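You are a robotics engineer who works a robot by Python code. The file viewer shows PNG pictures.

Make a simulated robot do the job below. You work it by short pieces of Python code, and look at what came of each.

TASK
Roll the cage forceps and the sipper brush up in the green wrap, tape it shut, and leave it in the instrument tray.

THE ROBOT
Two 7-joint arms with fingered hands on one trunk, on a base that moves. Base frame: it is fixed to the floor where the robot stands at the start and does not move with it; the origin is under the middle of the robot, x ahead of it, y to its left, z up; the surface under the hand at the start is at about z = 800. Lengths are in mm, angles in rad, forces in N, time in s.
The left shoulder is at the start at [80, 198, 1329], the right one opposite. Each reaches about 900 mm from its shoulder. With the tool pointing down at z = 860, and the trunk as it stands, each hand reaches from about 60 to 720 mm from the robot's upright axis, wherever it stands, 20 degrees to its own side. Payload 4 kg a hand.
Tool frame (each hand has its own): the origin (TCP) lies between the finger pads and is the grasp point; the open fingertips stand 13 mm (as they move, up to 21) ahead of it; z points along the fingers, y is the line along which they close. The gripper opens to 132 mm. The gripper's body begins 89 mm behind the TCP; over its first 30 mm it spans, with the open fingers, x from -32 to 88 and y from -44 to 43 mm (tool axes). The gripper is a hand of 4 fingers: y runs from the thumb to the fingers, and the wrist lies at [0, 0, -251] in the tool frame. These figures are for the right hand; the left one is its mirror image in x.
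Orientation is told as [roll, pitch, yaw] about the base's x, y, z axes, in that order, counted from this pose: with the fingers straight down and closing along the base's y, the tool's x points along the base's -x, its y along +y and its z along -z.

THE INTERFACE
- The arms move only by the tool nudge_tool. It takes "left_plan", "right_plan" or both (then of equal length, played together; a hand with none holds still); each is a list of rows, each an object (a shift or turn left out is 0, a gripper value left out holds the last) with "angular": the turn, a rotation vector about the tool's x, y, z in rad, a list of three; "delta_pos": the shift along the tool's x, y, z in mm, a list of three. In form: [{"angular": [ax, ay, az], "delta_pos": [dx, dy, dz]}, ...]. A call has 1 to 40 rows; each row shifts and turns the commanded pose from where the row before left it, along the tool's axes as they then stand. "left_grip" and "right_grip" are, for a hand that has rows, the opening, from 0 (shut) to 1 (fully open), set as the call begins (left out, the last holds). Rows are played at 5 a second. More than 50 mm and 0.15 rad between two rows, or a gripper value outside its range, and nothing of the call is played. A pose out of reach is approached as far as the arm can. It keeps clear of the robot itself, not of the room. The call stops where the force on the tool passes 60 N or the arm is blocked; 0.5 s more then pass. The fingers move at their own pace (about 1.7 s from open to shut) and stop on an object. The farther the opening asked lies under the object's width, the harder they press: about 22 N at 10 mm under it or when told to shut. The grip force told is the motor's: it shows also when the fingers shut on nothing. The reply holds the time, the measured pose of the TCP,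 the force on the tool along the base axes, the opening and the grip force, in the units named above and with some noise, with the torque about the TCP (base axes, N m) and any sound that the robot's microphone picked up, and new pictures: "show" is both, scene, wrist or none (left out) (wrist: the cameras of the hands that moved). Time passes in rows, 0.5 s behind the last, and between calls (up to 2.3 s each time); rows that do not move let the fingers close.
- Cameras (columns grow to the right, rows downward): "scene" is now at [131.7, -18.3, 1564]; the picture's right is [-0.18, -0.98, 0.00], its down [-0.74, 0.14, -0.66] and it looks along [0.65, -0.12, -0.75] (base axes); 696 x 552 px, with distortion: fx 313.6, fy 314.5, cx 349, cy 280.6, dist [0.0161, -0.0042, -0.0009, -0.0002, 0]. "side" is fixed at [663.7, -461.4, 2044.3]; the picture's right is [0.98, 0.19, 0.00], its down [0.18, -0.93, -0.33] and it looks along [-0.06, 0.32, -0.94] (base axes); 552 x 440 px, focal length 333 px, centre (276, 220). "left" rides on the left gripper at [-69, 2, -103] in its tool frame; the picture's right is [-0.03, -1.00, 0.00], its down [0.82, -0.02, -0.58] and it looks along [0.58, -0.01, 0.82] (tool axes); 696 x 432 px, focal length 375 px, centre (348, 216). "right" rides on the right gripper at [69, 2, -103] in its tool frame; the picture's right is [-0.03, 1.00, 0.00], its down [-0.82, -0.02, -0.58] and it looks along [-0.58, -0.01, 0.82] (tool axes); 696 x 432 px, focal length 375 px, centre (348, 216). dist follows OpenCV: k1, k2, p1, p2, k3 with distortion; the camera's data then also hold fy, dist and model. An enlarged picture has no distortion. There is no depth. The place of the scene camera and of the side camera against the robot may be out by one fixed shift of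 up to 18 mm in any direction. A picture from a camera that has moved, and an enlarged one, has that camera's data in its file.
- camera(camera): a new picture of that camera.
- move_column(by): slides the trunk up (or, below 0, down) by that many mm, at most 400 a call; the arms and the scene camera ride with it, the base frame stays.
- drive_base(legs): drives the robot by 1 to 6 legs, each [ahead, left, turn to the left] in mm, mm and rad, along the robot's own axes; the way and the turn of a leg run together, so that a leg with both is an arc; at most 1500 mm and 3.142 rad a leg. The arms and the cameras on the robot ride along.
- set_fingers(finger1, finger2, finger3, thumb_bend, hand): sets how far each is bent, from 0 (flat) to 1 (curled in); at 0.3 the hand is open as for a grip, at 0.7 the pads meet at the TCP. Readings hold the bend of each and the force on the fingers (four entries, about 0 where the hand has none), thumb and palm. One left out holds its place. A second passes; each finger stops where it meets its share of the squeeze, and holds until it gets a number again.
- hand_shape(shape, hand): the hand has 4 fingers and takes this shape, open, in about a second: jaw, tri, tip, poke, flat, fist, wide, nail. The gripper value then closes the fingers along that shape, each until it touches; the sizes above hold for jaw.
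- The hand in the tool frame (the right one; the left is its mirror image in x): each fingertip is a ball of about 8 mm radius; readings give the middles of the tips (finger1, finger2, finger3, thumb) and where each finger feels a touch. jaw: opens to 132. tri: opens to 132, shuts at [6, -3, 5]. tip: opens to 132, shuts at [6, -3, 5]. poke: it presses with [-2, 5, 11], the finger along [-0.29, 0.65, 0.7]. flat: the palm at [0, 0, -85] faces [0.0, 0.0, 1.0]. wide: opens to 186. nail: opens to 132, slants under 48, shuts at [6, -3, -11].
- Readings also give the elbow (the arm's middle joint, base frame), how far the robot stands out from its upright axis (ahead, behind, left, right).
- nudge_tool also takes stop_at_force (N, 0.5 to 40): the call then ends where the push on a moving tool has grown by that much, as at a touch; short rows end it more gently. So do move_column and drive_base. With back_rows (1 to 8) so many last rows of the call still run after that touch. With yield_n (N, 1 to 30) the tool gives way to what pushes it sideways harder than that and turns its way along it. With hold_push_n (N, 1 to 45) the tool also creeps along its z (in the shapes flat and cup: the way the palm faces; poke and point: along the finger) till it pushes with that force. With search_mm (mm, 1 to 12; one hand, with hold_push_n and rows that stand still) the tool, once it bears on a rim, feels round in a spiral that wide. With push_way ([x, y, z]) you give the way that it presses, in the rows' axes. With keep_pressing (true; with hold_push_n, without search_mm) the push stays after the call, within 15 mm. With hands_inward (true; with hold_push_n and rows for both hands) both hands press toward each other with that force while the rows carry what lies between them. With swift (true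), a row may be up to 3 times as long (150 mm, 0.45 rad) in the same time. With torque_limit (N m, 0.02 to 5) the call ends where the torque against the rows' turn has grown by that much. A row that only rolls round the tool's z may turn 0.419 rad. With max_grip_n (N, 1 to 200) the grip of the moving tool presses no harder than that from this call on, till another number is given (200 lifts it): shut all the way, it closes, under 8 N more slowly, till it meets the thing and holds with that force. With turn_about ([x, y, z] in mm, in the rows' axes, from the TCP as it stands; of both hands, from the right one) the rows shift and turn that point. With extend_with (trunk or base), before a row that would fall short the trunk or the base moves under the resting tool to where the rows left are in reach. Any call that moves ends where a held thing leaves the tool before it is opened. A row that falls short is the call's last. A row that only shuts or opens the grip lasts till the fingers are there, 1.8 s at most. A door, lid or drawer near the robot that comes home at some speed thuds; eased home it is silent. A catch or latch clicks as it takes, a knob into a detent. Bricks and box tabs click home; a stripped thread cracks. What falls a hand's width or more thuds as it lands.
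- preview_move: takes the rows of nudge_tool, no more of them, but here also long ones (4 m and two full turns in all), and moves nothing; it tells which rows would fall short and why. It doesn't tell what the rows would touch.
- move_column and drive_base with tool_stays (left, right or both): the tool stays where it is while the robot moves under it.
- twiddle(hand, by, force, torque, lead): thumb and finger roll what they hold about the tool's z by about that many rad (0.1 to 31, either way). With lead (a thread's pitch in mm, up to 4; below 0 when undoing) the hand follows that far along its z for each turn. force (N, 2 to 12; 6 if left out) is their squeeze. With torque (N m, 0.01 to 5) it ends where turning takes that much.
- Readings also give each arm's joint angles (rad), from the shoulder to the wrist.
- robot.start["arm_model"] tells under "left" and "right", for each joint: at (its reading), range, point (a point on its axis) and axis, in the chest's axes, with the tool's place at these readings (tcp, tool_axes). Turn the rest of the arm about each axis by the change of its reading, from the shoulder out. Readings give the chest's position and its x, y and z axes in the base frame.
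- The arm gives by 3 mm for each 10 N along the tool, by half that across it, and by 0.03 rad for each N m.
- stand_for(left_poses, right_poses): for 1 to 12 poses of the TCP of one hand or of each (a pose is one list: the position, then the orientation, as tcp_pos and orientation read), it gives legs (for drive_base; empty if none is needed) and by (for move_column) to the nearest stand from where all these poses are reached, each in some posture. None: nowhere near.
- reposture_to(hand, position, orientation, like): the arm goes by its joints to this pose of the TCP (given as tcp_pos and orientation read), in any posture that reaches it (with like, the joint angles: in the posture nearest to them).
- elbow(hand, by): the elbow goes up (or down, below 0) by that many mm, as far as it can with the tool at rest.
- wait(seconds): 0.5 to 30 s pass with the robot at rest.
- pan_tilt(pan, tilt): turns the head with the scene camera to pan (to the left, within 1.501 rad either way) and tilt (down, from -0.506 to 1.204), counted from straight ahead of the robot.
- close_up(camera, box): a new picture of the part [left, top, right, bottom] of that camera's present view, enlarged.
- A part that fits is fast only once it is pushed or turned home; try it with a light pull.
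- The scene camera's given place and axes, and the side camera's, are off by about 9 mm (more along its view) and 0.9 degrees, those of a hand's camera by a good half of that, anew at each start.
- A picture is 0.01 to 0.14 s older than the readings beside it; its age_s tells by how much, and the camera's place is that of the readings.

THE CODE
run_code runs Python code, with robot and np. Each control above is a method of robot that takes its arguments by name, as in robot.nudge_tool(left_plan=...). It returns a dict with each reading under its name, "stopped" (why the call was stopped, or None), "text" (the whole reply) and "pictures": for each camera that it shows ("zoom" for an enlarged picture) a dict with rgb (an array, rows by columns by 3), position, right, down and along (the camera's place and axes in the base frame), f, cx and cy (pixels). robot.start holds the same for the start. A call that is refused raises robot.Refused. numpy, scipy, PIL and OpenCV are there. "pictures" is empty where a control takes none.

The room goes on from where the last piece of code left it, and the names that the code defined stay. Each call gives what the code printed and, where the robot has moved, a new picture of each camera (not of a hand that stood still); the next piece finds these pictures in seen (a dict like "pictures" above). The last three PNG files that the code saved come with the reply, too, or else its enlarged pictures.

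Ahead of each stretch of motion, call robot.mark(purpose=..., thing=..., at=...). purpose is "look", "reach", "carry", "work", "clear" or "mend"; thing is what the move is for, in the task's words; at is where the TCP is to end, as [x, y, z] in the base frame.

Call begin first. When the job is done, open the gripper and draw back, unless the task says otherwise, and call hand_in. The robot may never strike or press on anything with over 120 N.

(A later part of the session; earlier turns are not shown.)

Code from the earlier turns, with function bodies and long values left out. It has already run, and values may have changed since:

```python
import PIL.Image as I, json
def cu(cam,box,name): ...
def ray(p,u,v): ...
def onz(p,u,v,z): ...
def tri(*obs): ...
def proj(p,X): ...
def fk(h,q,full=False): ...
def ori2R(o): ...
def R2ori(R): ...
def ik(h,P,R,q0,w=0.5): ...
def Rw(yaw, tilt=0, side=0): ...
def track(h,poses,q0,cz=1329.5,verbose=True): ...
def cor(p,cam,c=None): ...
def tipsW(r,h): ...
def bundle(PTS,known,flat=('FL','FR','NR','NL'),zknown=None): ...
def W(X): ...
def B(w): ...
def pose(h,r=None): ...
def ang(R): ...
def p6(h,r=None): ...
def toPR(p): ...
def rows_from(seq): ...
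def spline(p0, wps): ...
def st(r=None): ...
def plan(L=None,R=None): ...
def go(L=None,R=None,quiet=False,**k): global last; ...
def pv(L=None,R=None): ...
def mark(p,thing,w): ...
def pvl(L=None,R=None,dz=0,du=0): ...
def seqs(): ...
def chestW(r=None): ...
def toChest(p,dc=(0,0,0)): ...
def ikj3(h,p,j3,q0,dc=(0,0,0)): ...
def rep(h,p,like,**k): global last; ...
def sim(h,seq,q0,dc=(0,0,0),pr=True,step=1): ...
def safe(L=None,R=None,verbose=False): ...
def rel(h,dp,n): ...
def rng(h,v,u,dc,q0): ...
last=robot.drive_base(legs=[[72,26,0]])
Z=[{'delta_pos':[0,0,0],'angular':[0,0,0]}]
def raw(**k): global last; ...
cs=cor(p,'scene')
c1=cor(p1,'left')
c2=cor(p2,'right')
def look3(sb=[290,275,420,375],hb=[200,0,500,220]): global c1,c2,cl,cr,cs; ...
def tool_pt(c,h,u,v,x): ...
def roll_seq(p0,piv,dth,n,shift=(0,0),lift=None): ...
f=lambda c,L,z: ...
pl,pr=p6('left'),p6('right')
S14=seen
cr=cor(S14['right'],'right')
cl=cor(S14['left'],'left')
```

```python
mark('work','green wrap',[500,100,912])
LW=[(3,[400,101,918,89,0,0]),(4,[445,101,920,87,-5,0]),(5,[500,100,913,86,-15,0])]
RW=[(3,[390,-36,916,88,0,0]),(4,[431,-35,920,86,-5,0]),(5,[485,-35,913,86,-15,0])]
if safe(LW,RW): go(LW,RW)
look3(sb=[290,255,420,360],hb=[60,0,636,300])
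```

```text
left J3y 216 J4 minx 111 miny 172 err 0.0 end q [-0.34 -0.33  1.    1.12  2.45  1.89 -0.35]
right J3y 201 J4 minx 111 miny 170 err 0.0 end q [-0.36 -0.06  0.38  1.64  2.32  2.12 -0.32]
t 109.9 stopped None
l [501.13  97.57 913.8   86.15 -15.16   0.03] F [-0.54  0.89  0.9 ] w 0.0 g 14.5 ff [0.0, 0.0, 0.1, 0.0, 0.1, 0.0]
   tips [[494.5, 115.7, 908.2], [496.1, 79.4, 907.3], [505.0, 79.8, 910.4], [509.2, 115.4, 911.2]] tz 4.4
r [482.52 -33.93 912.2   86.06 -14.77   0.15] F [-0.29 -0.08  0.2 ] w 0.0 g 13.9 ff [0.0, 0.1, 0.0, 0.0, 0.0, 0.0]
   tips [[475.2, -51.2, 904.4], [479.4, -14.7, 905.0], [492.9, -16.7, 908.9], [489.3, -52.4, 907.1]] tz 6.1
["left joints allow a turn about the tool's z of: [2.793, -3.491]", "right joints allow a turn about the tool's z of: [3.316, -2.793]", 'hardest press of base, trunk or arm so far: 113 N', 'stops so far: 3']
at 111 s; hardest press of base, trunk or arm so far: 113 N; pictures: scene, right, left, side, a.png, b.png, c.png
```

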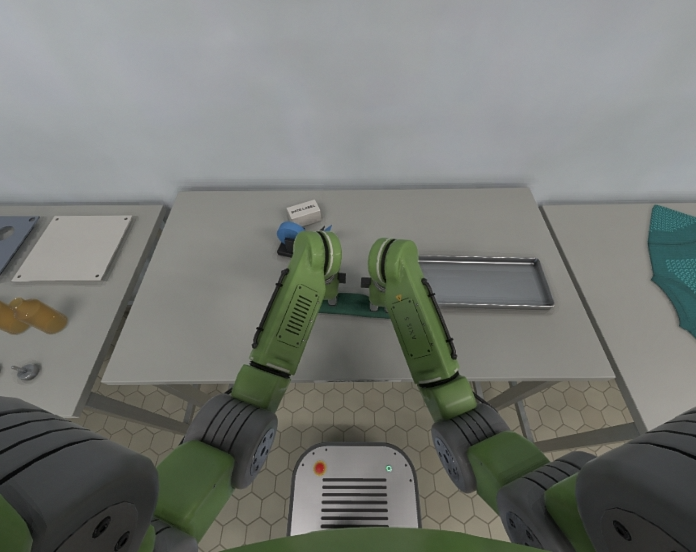

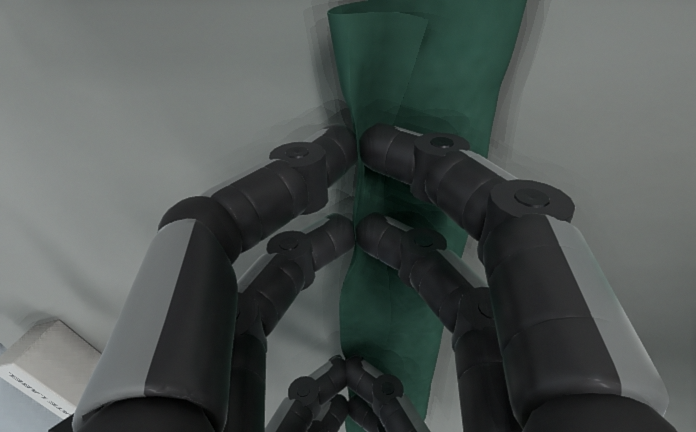

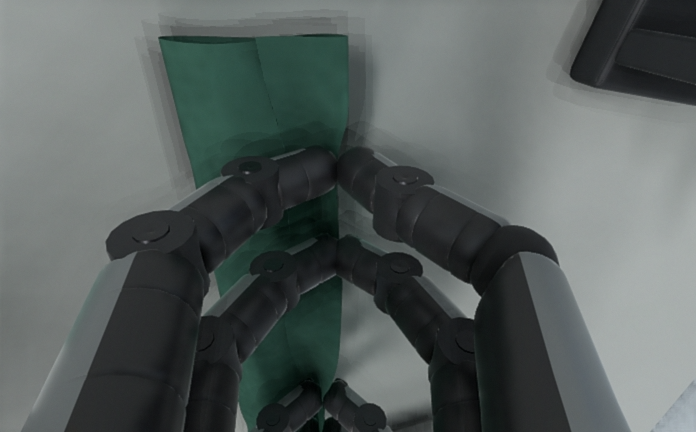

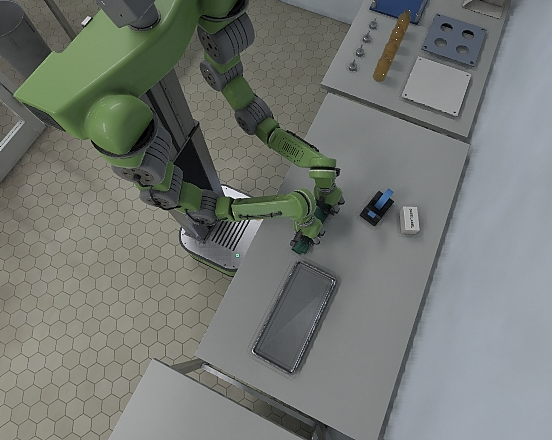

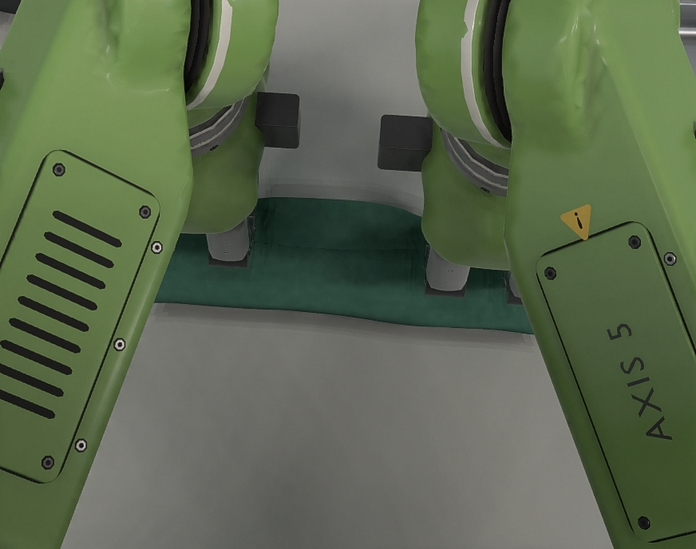

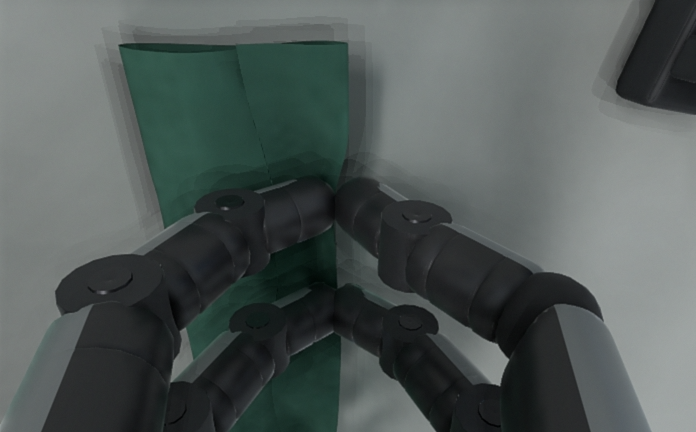

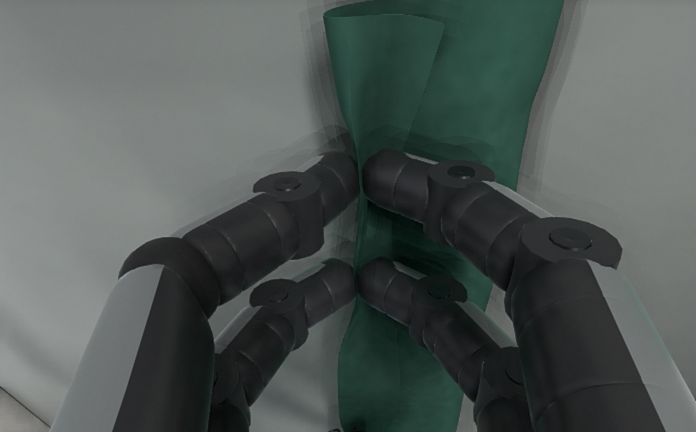

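```python
print('front L',f(c1,[(120,47),(140,140),(161,225),(190,350)],887),'front R',f(c2,[(563,0),(530,110),(517,190),(490,290),(459,425)],887),f(cs,[(160,303),(300,312),(400,325),(530,333)],886))
mark('work','green wrap',[570,95,912])
LW=[(4,[535,96,913,86,-29,0]),(4,[569,93.5,913,86,-40,0])]
RW=[(4,[517,-36,912,86,-29,0]),(4,[553,-38.5,913,86,-40,0])]
if safe(LW,RW): go(LW,RW,stop_at_force=6)
look3(sb=[290,255,420,360],hb=[60,0,636,300])
```

```text
front L [[459.0, 160.0], [457.0, 137.0], [455.0, 112.0], [451.0, 60.0]] front R [[435.0, -90.0], [439.0, -65.0], [439.0, -41.0], [444.0, -2.0], [451.0, 81.0]] [[457.0, 121.0], [452.0, 53.0], [445.0, 5.0], [440.0, -57.0]]
left J3y 215 J4 minx 127 miny 171 err 0.0 end q [-0.38 -0.32  0.78  1.26  2.52  1.27  0.01]
right J3y 201 J4 minx 115 miny 170 err 0.0 end q [-0.38 -0.09  0.21  1.72  2.48  1.41  0.07]
t 115.8 stopped None
l [568.79  94.19 912.9   85.78 -39.72  -0.01] F [-0.95  0.06  0.6 ] w 0.0 g 14.4 ff [0.0, 0.0, 0.1, 0.0, 0.0, 0.0]
   tips [[565.2, 112.4, 905.1], [567.7, 76.4, 905.4], [572.9, 75.9, 911.1], [577.3, 112.0, 914.0]] tz 4.4
r [553.78 -38.84 911.7   86.22 -39.82  -0.01] F [ 0.15 -0.58  0.3 ] w 0.0 g 14.0 ff [0.0, 0.0, 0.1, 0.0, 0.1, 0.0]
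   tips [[550.5, -56.2, 901.7], [554.0, -19.7, 903.8], [564.6, -21.6, 913.0], [562.7, -57.6, 910.4]] tz 6.1
["left joints allow a turn about the tool's z of: [3.142, -2.967]", "right joints allow a turn about the tool's z of: [2.793, -3.142]", 'hardest press of base, trunk or arm so far: 113 N', 'stops so far: 3']
at 117 s; hardest press of base, trunk or arm so far: 113 N; pictures: scene, right, left, side, a.png, b.png, c.png
```

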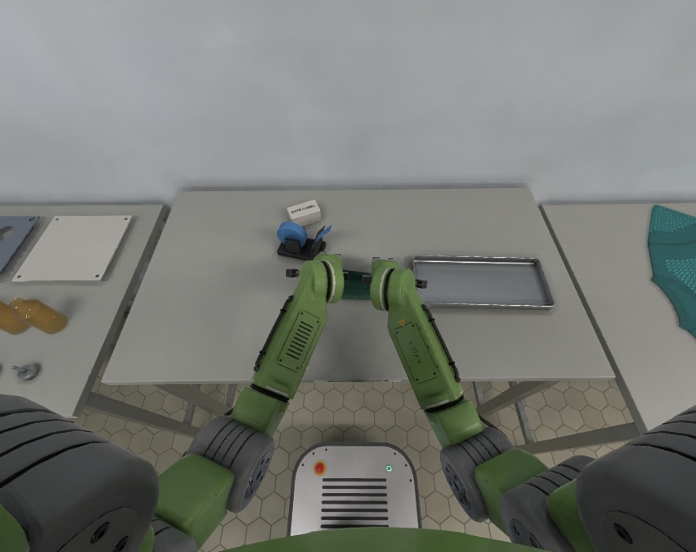

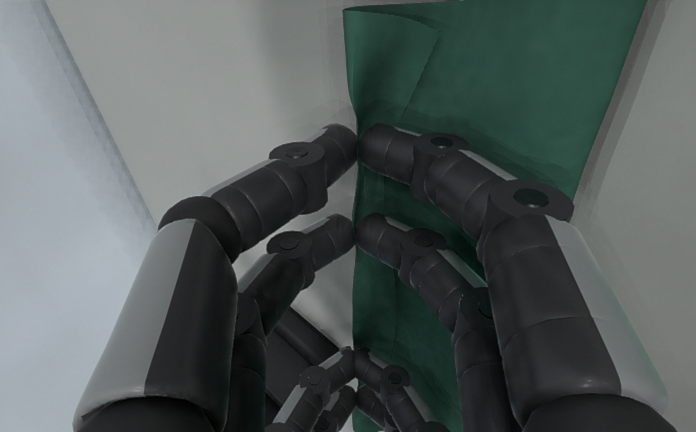

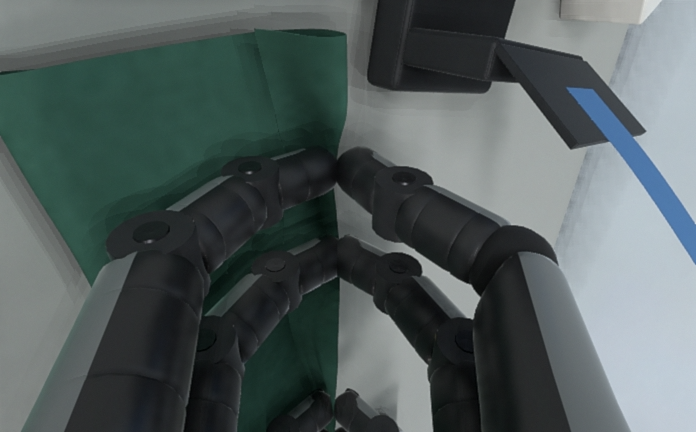

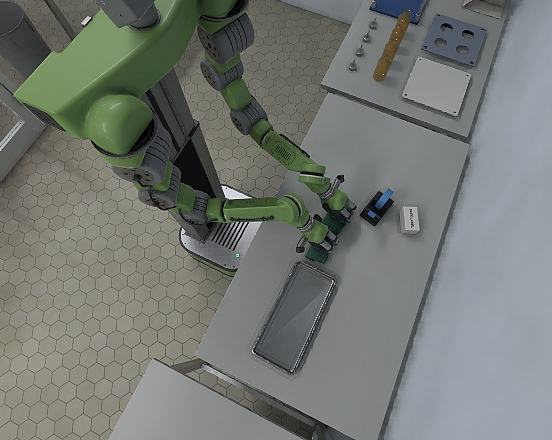

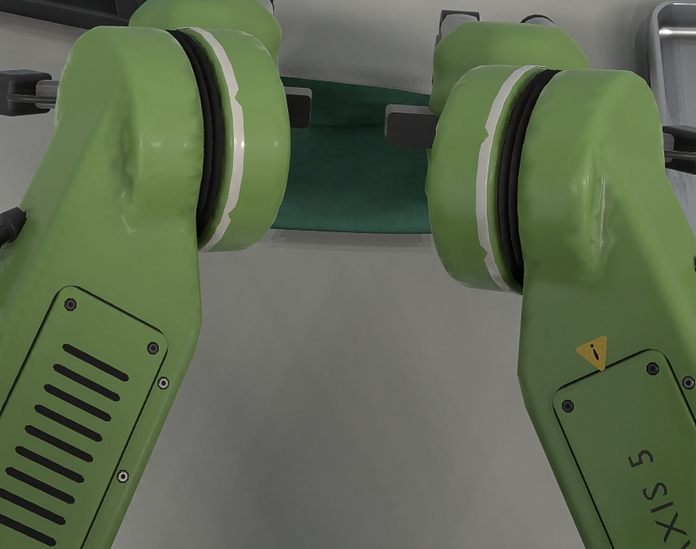

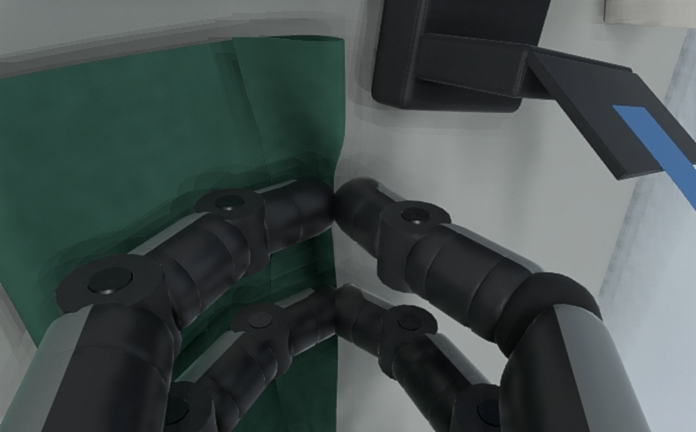

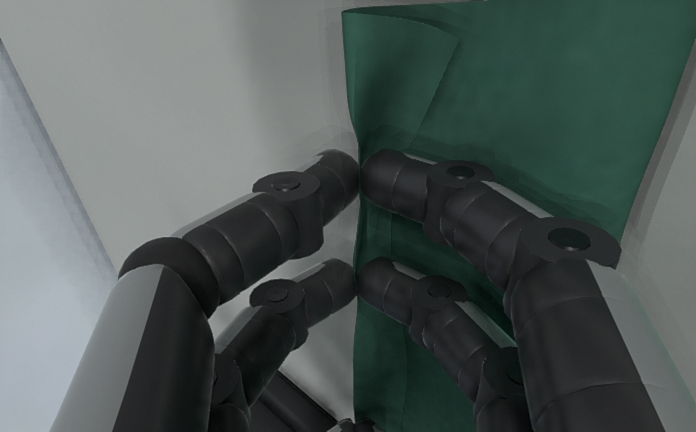

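```python
S15=seen;cr=cor(S15['right'],'right');cl=cor(S15['left'],'left')
print('front L',f(cl,[(0,135),(45,210),(92,285)],887),'front R',f(cr,[(647,0),(610,105),(572,215)],887),f(cs,[(272,228),(350,232),(430,234)],886))
print('side edge L',f(cl,[(0,72),(100,55),(250,32)],890),f(cl,[(346,33)],900),'R',f(cr,[(344,9)],902))
t1=cu('left',[480,20,696,290],'a');t2=cu('side',[295,205,355,270],'b')
```

```text
front L [[497.0, 143.0], [497.0, 124.0], [497.0, 98.0]] front R [[492.0, -97.0], [493.0, -75.0], [493.0, -42.0]] [[498.0, 67.0], [496.0, 28.0], [495.0, -11.0]]
side edge L [[503.0, 156.0], [521.0, 156.0], [559.0, 155.0]] [[584.0, 152.0]] R [[560.0, -97.0]]
at 120 s; hardest press of base, trunk or arm so far: 113 N; pictures: a.png, b.png
```

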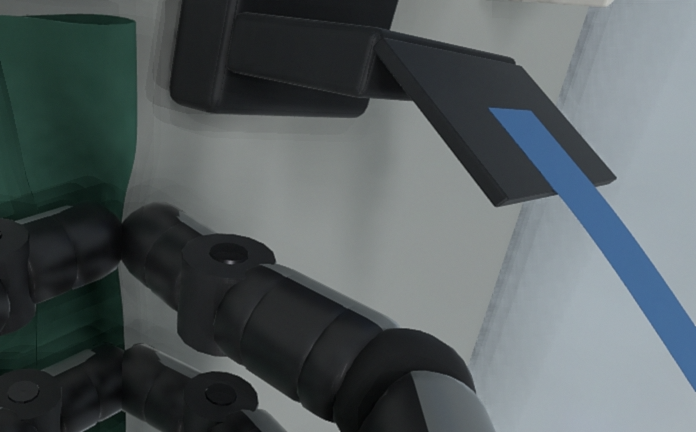

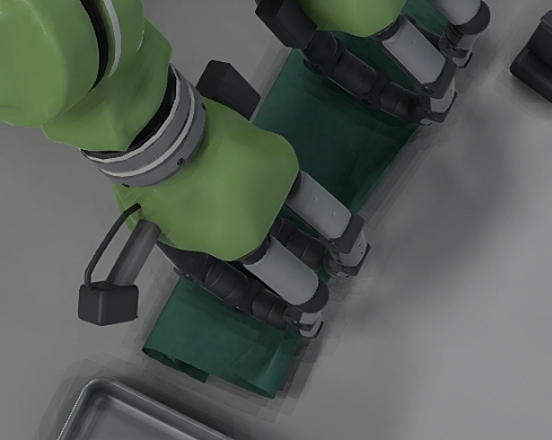

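```python
t2=cu('side',[302,243,332,267],'a');c=cor(t2,'side')
t3=cu('right',[330,0,660,140],'b');t4=cu('left',[0,10,360,160],'c')
```

```text
at 123 s; hardest press of base, trunk or arm so far: 113 N; pictures: a.png, b.png, c.png
```

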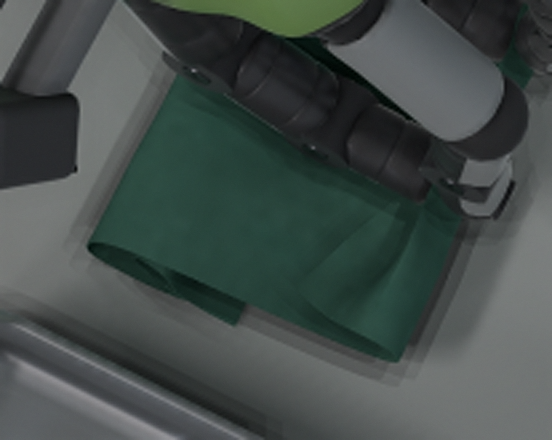

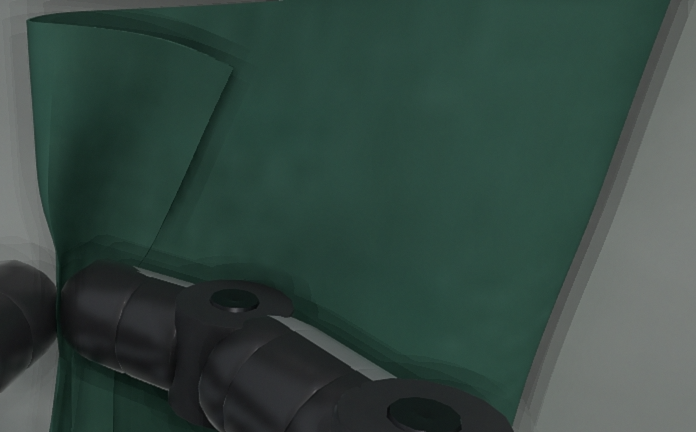

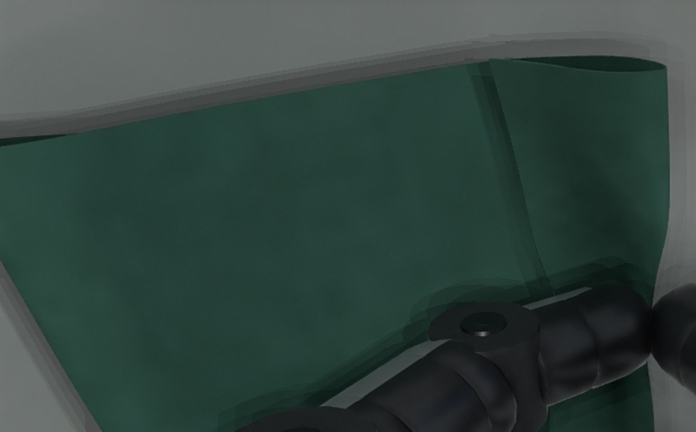

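```python
mark('reach','green wrap',[507,-36,915])
LW=[(2,[565,94,924,86,-38,0]),(6,[505,100,945,89,-5,0])]
RW=[(2,[550,-38.5,925,86,-38,0]),(6,[508,-36,920,89,0,0])]
if safe(LW,RW): go(LW,RW,left_grip=0.33,right_grip=0.37)
look3(sb=[290,255,420,360],hb=[160,0,560,260])
```

```text
left J3y 206 J4 minx 127 miny 160 err 0.0 end q [-0.3  -0.17  1.09  0.92  2.35  2.19 -0.49]
right J3y 189 J4 minx 116 miny 152 err 0.0 end q [-0.29  0.17  0.45  1.28  2.21  2.44 -0.62]
Traceback (most recent call last):
  File "code67", line 5, in <module>
    if safe(LW,RW): go(LW,RW,left_grip=0.33,right_grip=0.37)
                    ~~^^^^^^^^^^^^^^^^^^^^^^^^^^^^^^^^^^^^^^
  File "code14", line 43, in go
    last=robot.nudge_tool(**plan(L,R),**k);LOG.append(last)
Refused: row 7 steps farther than a row can; nothing moved
at 125 s; hardest press of base, trunk or arm so far: 113 N; pictures: scene, side
```

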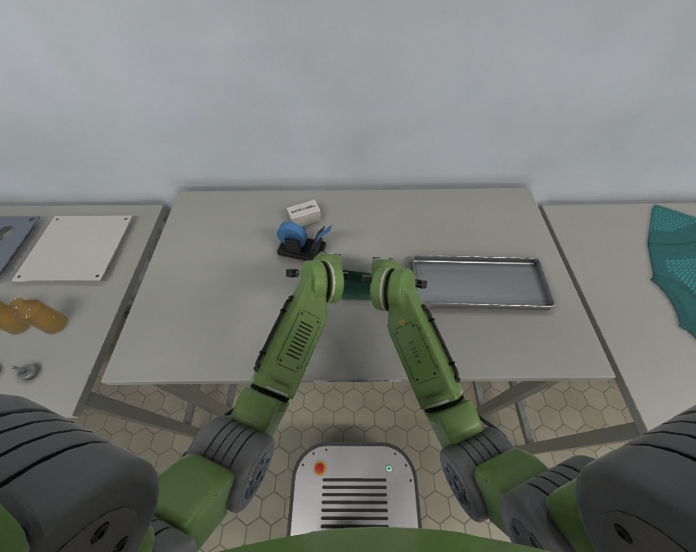

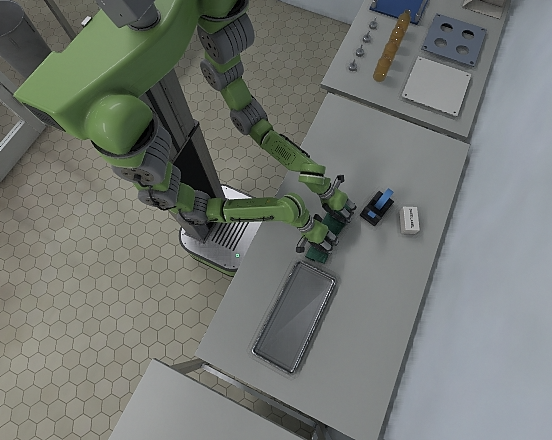

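```python
LW=[(2,[562,94,922,86,-36,0]),(7,[505,100,945,89,-5,0])]
RW=[(2,[548,-38.5,925,86,-35,0]),(7,[508,-36,920,89,0,0])]
if safe(LW,RW): go(LW,RW,left_grip=0.15,right_grip=0.37)
look3(sb=[290,255,420,360],hb=[160,0,560,260])
```

```text
left J3y 206 J4 minx 127 miny 160 err 0.0 end q [-0.3  -0.17  1.08  0.92  2.35  2.19 -0.49]
right J3y 189 J4 minx 116 miny 152 err 0.0 end q [-0.29  0.17  0.45  1.28  2.2   2.44 -0.63]
t 129.5 stopped None
l [504.96 101.47 944.7   88.99  -5.1   -0.15] F [ 0.32 -0.85 -1.  ] w 20.5 g 0.0 ff [0.1, 0.0, 0.0, 0.0, 0.1, 0.0]
   tips [[488.2, 119.6, 937.2], [487.3, 84.3, 938.0], [523.1, 83.7, 941.9], [523.0, 118.4, 941.3]] tz 5.1
r [509.59 -36.66 919.    88.81  -0.12   0.05] F [-0.44  0.09  0.2 ] w 48.4 g 0.0 ff [0.0, 0.1, 0.0, 0.0, 0.0, 0.0]
   tips [[477.3, -54.2, 914.1], [476.6, -18.0, 914.3], [542.8, -19.9, 914.1], [541.2, -54.9, 914.5]] tz 4.8
["left joints allow a turn about the tool's z of: [2.618, -3.665]", "right joints allow a turn about the tool's z of: [3.665, -2.443]", 'hardest press of base, trunk or arm so far: 113 N', 'stops so far: 3']
at 130 s; hardest press of base, trunk or arm so far: 113 N; pictures: scene, right, left, side, a.png, b.png, c.png
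```

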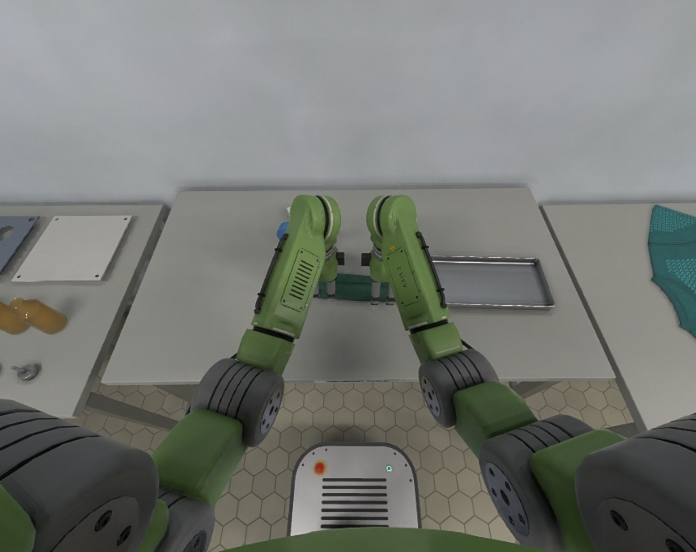

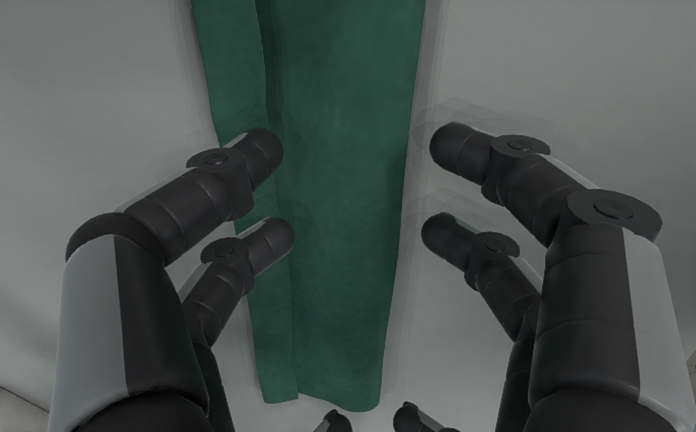

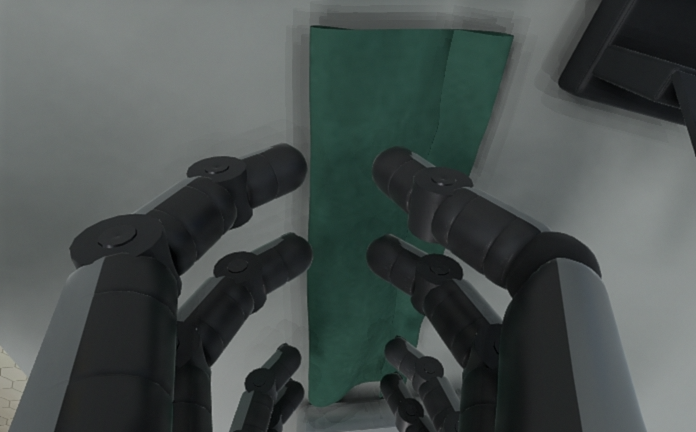

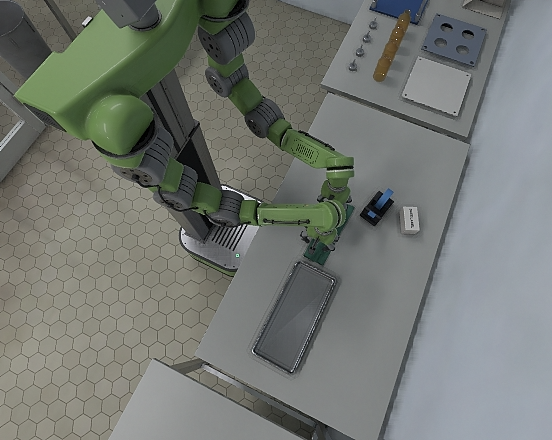

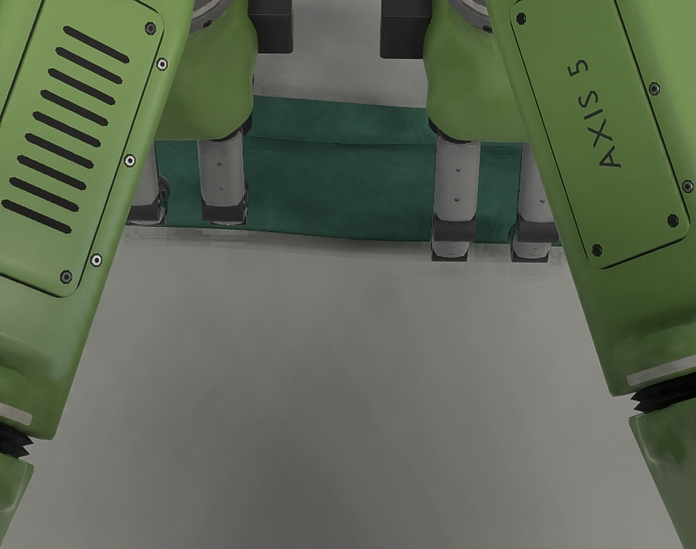

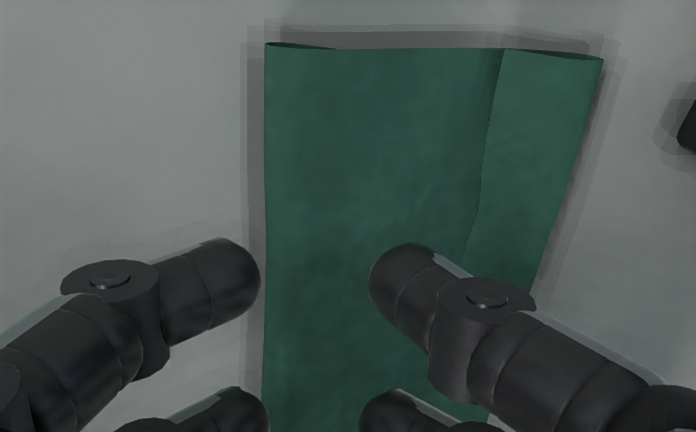

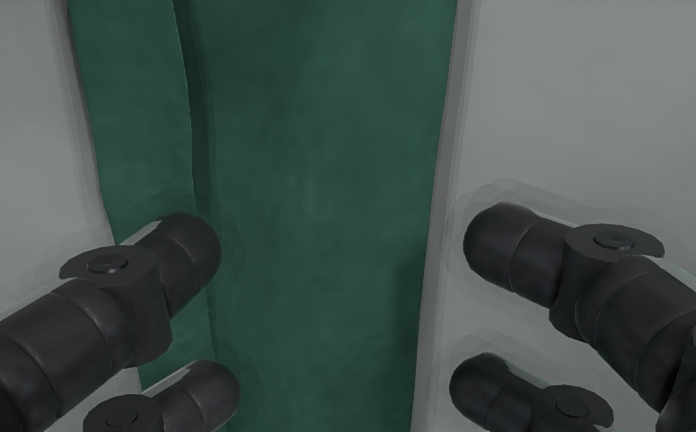

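```python
S16=seen;cr=cor(S16['right'],'right');cl=cor(S16['left'],'left')
print('front R',f(c2,[(457,0),(440,140),(425,280),(412,430)],887),'front L',f(c1,[(265,45),(265,200),(263,400)],887))
print('tail fold R',f(c2,[(68,0),(103,205),(140,380)],885),'L',f(c1,[(604,60),(545,250)],885))
print('hem edge R',f(c2,[(174,0),(192,150),(212,340)],888),'L',f(c1,[(503,50),(480,200)],888))
mark('reach','green wrap',[504,-36,894])
go(R=[(2,[504,-36,906,88,0,0])],right_grip=0.33,quiet=True)
go(R=rel('right',np.array([504,-36,892.5,88,0,0])-p6('right'),7),stop_at_force=1.5)
p1=cu('right',[160,0,560,260],'a')
```

```text
front R [[484.0, -94.0], [486.0, -67.0], [488.0, -31.0], [489.0, 21.0]] front L [[499.0, 154.0], [497.0, 118.0], [493.0, 50.0]]
tail fold R [[562.0, -97.0], [566.0, -54.0], [569.0, -1.0]] L [[582.0, 150.0], [578.0, 99.0]]
hem edge R [[540.0, -97.0], [541.0, -67.0], [545.0, -16.0]] L [[555.0, 153.0], [555.0, 116.0]]
t 132.5 stopped stopped in row 7 (right hand): the force on the tool changed by as much as was asked; the commanded pose now lies on the row's line, as far along as the tool got
l [505.26 100.72 944.7   88.98  -5.1   -0.03] F [ 0.25 -0.56  0.  ] w 20.5 g 0.1 ff [0.0, 0.0, 0.1, 0.1, 0.1, 0.1]
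   tips [[488.5, 118.8, 937.3], [487.6, 83.5, 938.0], [523.4, 83.0, 941.9], [523.3, 117.7, 941.4]] tz 5.1
r [505.82 -35.68 895.1   88.12   0.     0.  ] F [-0.19 -0.05  1.1 ] w 43.0 g 0.0 ff [0.0, 0.1, 0.1, 0.0, 0.1, 0.0]
   tips [[475.4, -52.7, 890.2], [476.8, -16.8, 890.7], [535.0, -19.4, 889.6], [534.8, -54.5, 890.8]] tz 4.8
["right joints allow a turn about the tool's z of: [3.491, -2.618]", 'hardest press of base, trunk or arm so far: 113 N', 'stops so far: 3', "stopped in row 7 (right hand): the force on the tool changed by as much as was asked; the commanded pose now lies on the row's line, as far along as the tool got"]
at 132 s; hardest press of base, trunk or arm so far: 113 N; pictures: scene, right, side, a.png
```

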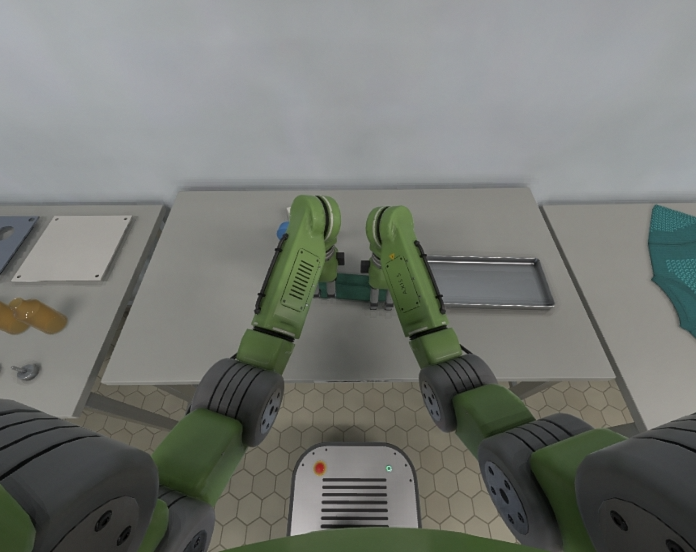

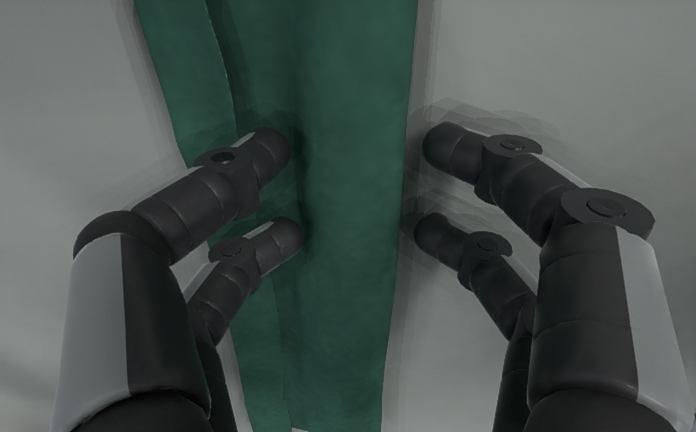

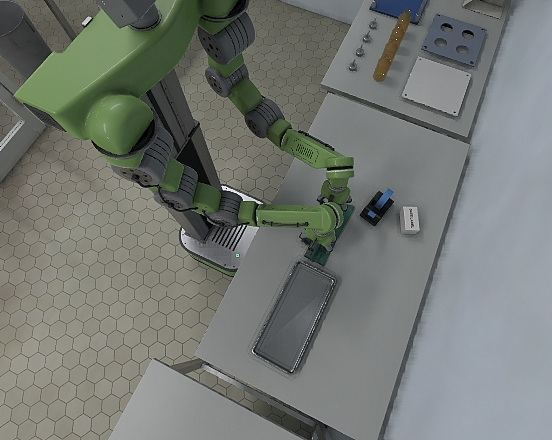

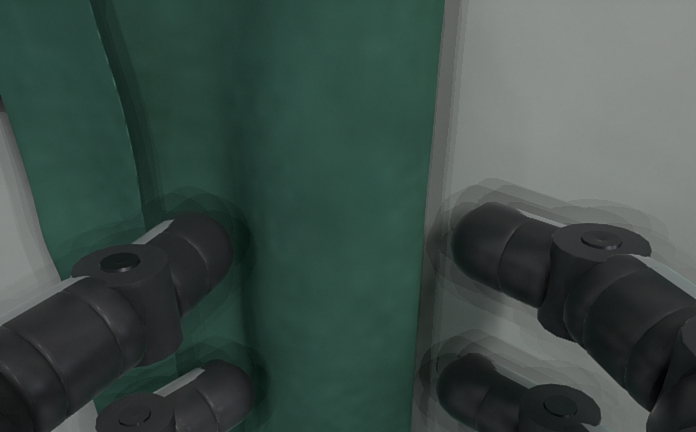

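```python
mark('work','green wrap',[505,-36,894])
raw(right_plan=[{'delta_pos':[0,0,0.8],'angular':[0,0,0]}]+Z*4,right_grip=0,max_grip_n=10)
print(last['right_fingertips'])
p1=cu('right',[160,0,560,260],'a');p2=cu('left',[200,0,600,260],'b')
```

```text
t 134.2 stopped None
l [504.75 100.69 944.9   88.98  -5.1   -0.03] F [ 0.12 -0.07 -0.2 ] w 20.5 g 0.1 ff [0.1, 0.1, 0.0, 0.0, 0.0, 0.0]
   tips [[488.0, 118.8, 937.5], [487.1, 83.5, 938.2], [522.9, 83.0, 942.1], [522.8, 117.7, 941.6]] tz 5.1
r [505.81 -34.86 896.9   88.06  -0.06   0.11] F [ 0.27 -0.24  3.7 ] w 12.7 g 9.6 ff [0.5, 1.2, 0.0, 0.0, 0.1, 0.0]
   tips [[488.3, -52.0, 889.7], [490.3, -16.0, 889.2], [525.1, -18.2, 890.6], [520.8, -53.6, 891.4]] tz 6.7
["right joints allow a turn about the tool's z of: [3.491, -2.618]", 'hardest press of base, trunk or arm so far: 113 N', 'stops so far: 3']
[[17.7, 16.9, 7.1], [-18.3, 16.1, 7.7], [-17.3, -18.7, 6.4], [18.2, -15.6, 5.5]]
at 135 s; hardest press of base, trunk or arm so far: 113 N; pictures: scene, right, side, a.png, b.png
```

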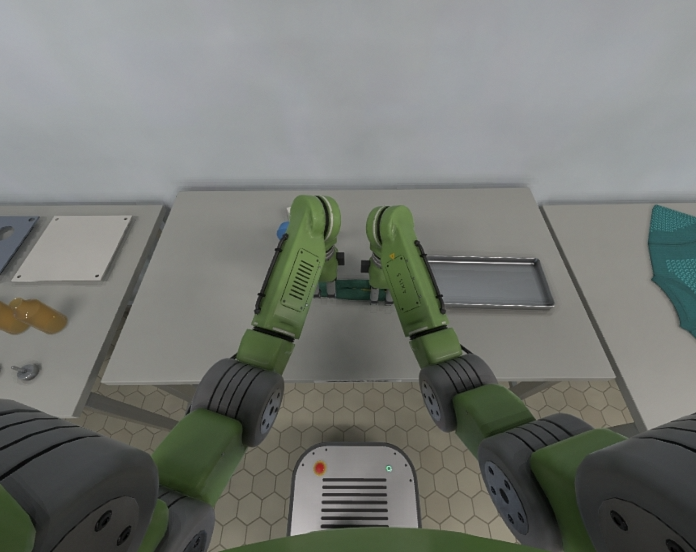

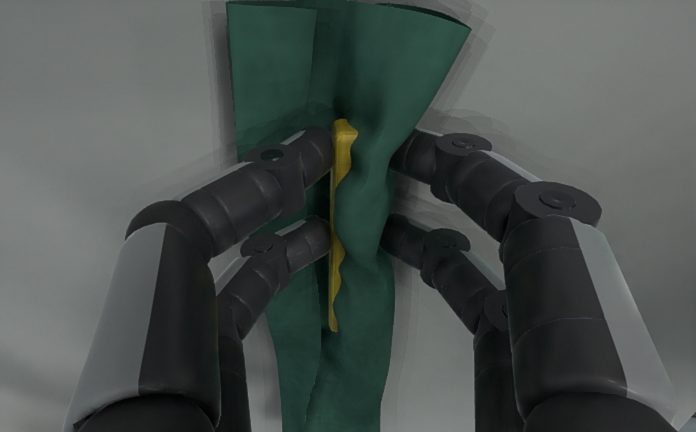

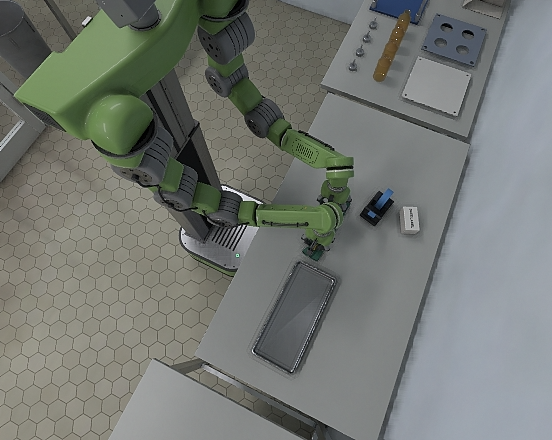

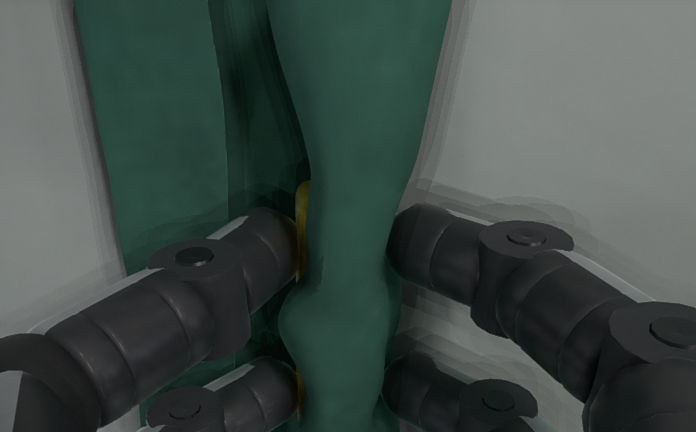

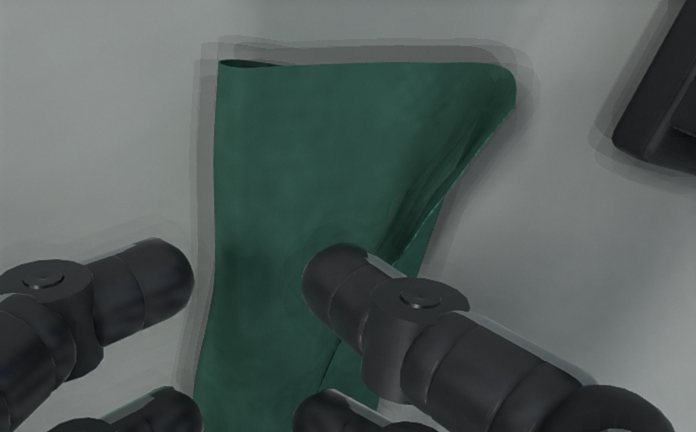

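```python
mark('mend','green wrap',[505,-36,915])
pr=p6('right')
go(R=[(1,pr+[0,0,1.5,0,0,0]),(1,pr+[0,0,3,0,0,0]),(2,pr+[0,0,20,0,0,0])],right_grip=0.33)
p1=cu('right',[160,0,560,260],'a');p2=cu('left',[200,0,600,260],'b');p3=cu('side',[295,225,345,265],'c')
```

```text
t 136.3 stopped None
l [504.95 100.74 944.8   88.99  -5.1   -0.15] F [-0.32  0.02 -0.2 ] w 20.5 g 0.2 ff [0.0, 0.0, 0.0, 0.0, 0.0, 0.0]
   tips [[488.2, 118.8, 937.3], [487.3, 83.5, 938.1], [523.1, 83.0, 942.0], [523.0, 117.7, 941.4]] tz 5.1
r [504.95 -37.88 914.2   88.06   0.06   0.06] F [0.39 0.1  0.3 ] w 44.8 g 0.0 ff [0.0, 0.1, 0.0, 0.0, 0.1, 0.0]
   tips [[474.3, -54.8, 909.7], [475.3, -18.1, 908.7], [534.9, -20.6, 909.4], [534.7, -58.7, 909.6]] tz 4.8
["right joints allow a turn about the tool's z of: [3.665, -2.618]", 'hardest press of base, trunk or arm so far: 113 N', 'stops so far: 3']
at 136 s; hardest press of base, trunk or arm so far: 113 N; pictures: scene, right, side, a.png, b.png, c.png
```

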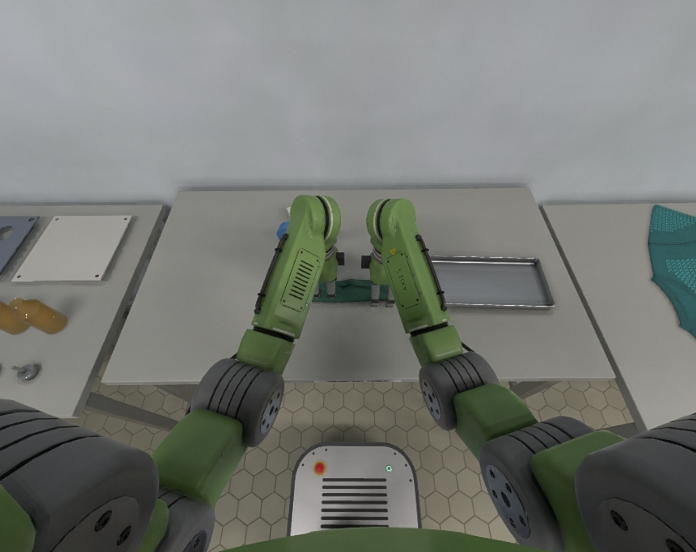

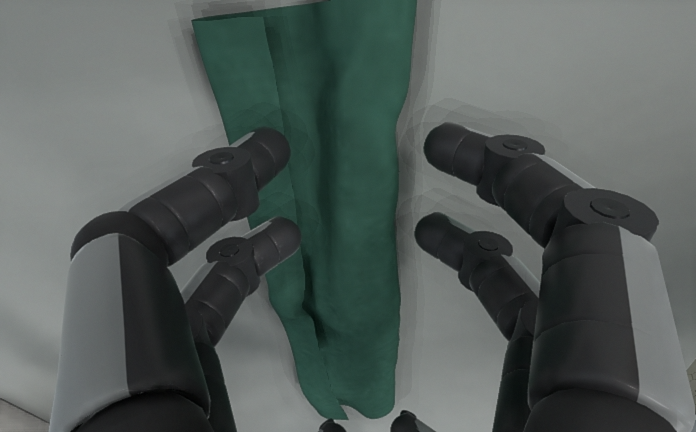

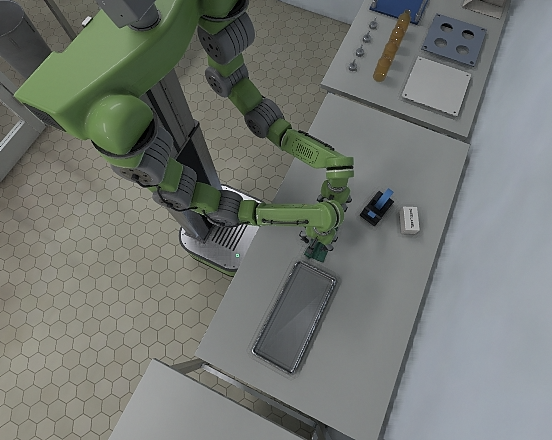

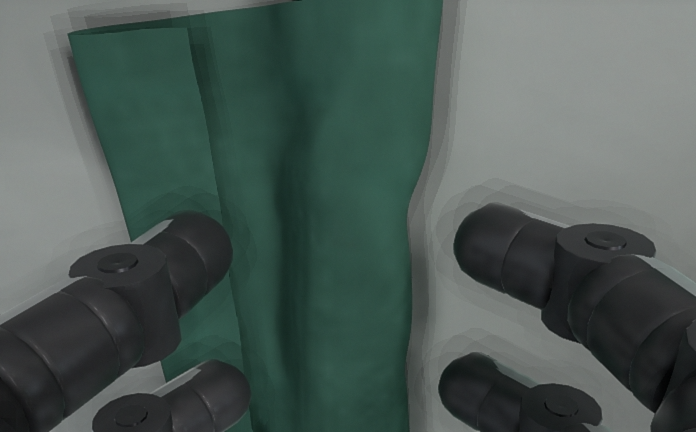

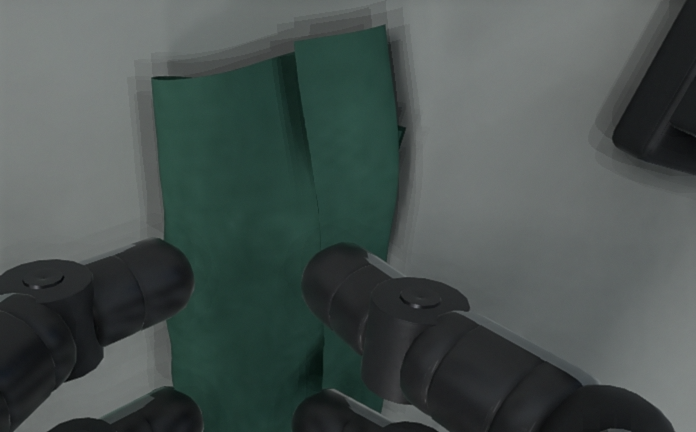

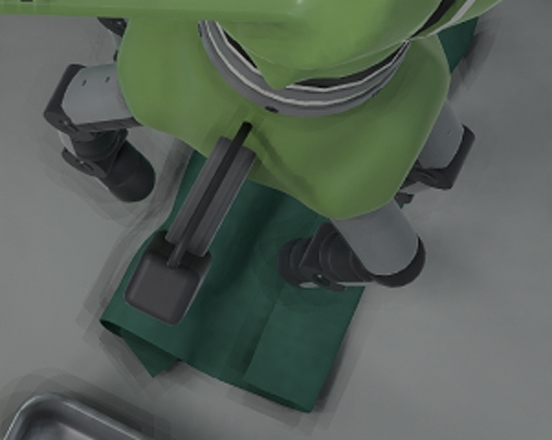

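```python
p1=cu('left',[270,0,470,125],'a');p2=cu('side',[301,243,329,265],'b');p3=cu('right',[170,0,430,160],'c')
```

```text
at 136 s; hardest press of base, trunk or arm so far: 113 N; pictures: a.png, b.png, c.png
```

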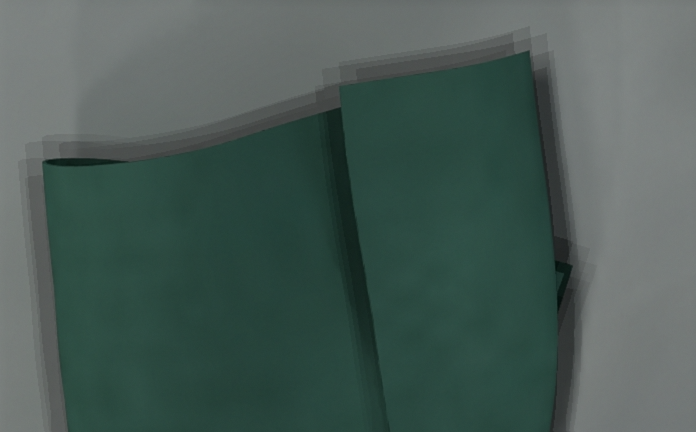

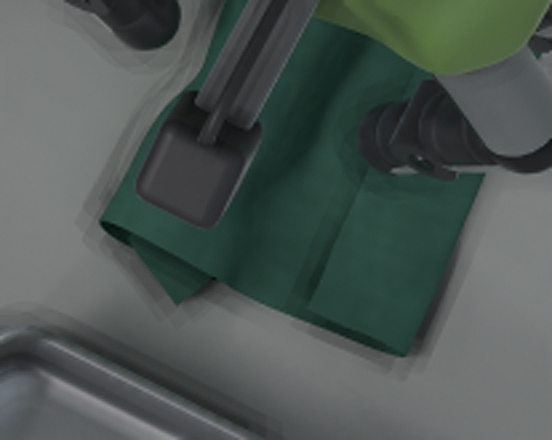

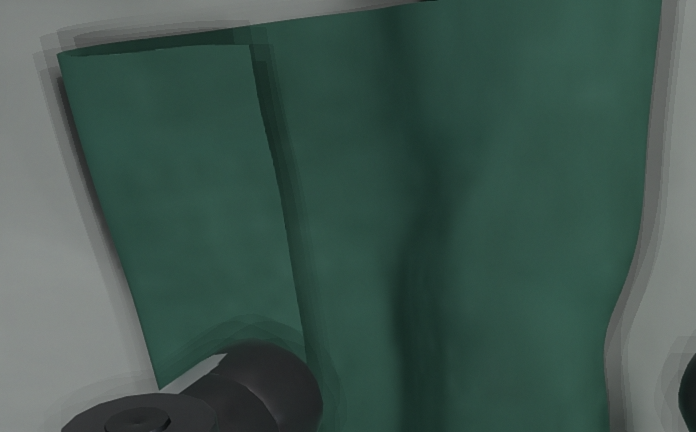

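```python
cr=cor(robot.camera(camera='right')['pictures']['right'],'right');PLc=robot.camera(camera='left')['pictures']['left'];cl=cor(PLc,'left')
I.fromarray(PLc['rgb']).save('a.png')
c1=cor(p1,'left')
print('L: front',f(c1,[(43,162),(67,430)],887),'hem edge',f(c1,[(340,86),(385,430)],890),'fold',f(c1,[(529,51),(556,330)],886),'corner',f(c1,[(573,266)],882))
print('R: front',f(cr,[(416,20),(398,160),(400,290),(395,400)],887),'rear',f(cr,[(322,60),(322,200),(318,300)],886),'hem edge',f(cr,[(263,17),(280,120),(297,220),(305,290)],888),'fold',f(cr,[(192,20),(225,130),(258,235),(285,330),(303,390)],885))
p2=cu('left',[280,100,480,410],'b');p3=cu('scene',[300,262,410,312],'c')
```

```text
L: front [[487.0, 149.0], [487.0, 117.0]] hem edge [[520.0, 157.0], [528.0, 117.0]] fold [[542.0, 159.0], [550.0, 128.0]] corner [[552.0, 135.0]]
R: front [[483.0, -88.0], [487.0, -38.0], [485.0, 39.0], [486.0, 150.0]] rear [[514.0, -77.0], [520.0, -20.0], [529.0, 45.0]] hem edge [[531.0, -92.0], [532.0, -58.0], [532.0, -11.0], [534.0, 35.0]] fold [[555.0, -92.0], [554.0, -54.0], [552.0, -1.0], [551.0, 71.0], [549.0, 137.0]]
at 136 s; hardest press of base, trunk or arm so far: 113 N; pictures: a.png, b.png, c.png
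```

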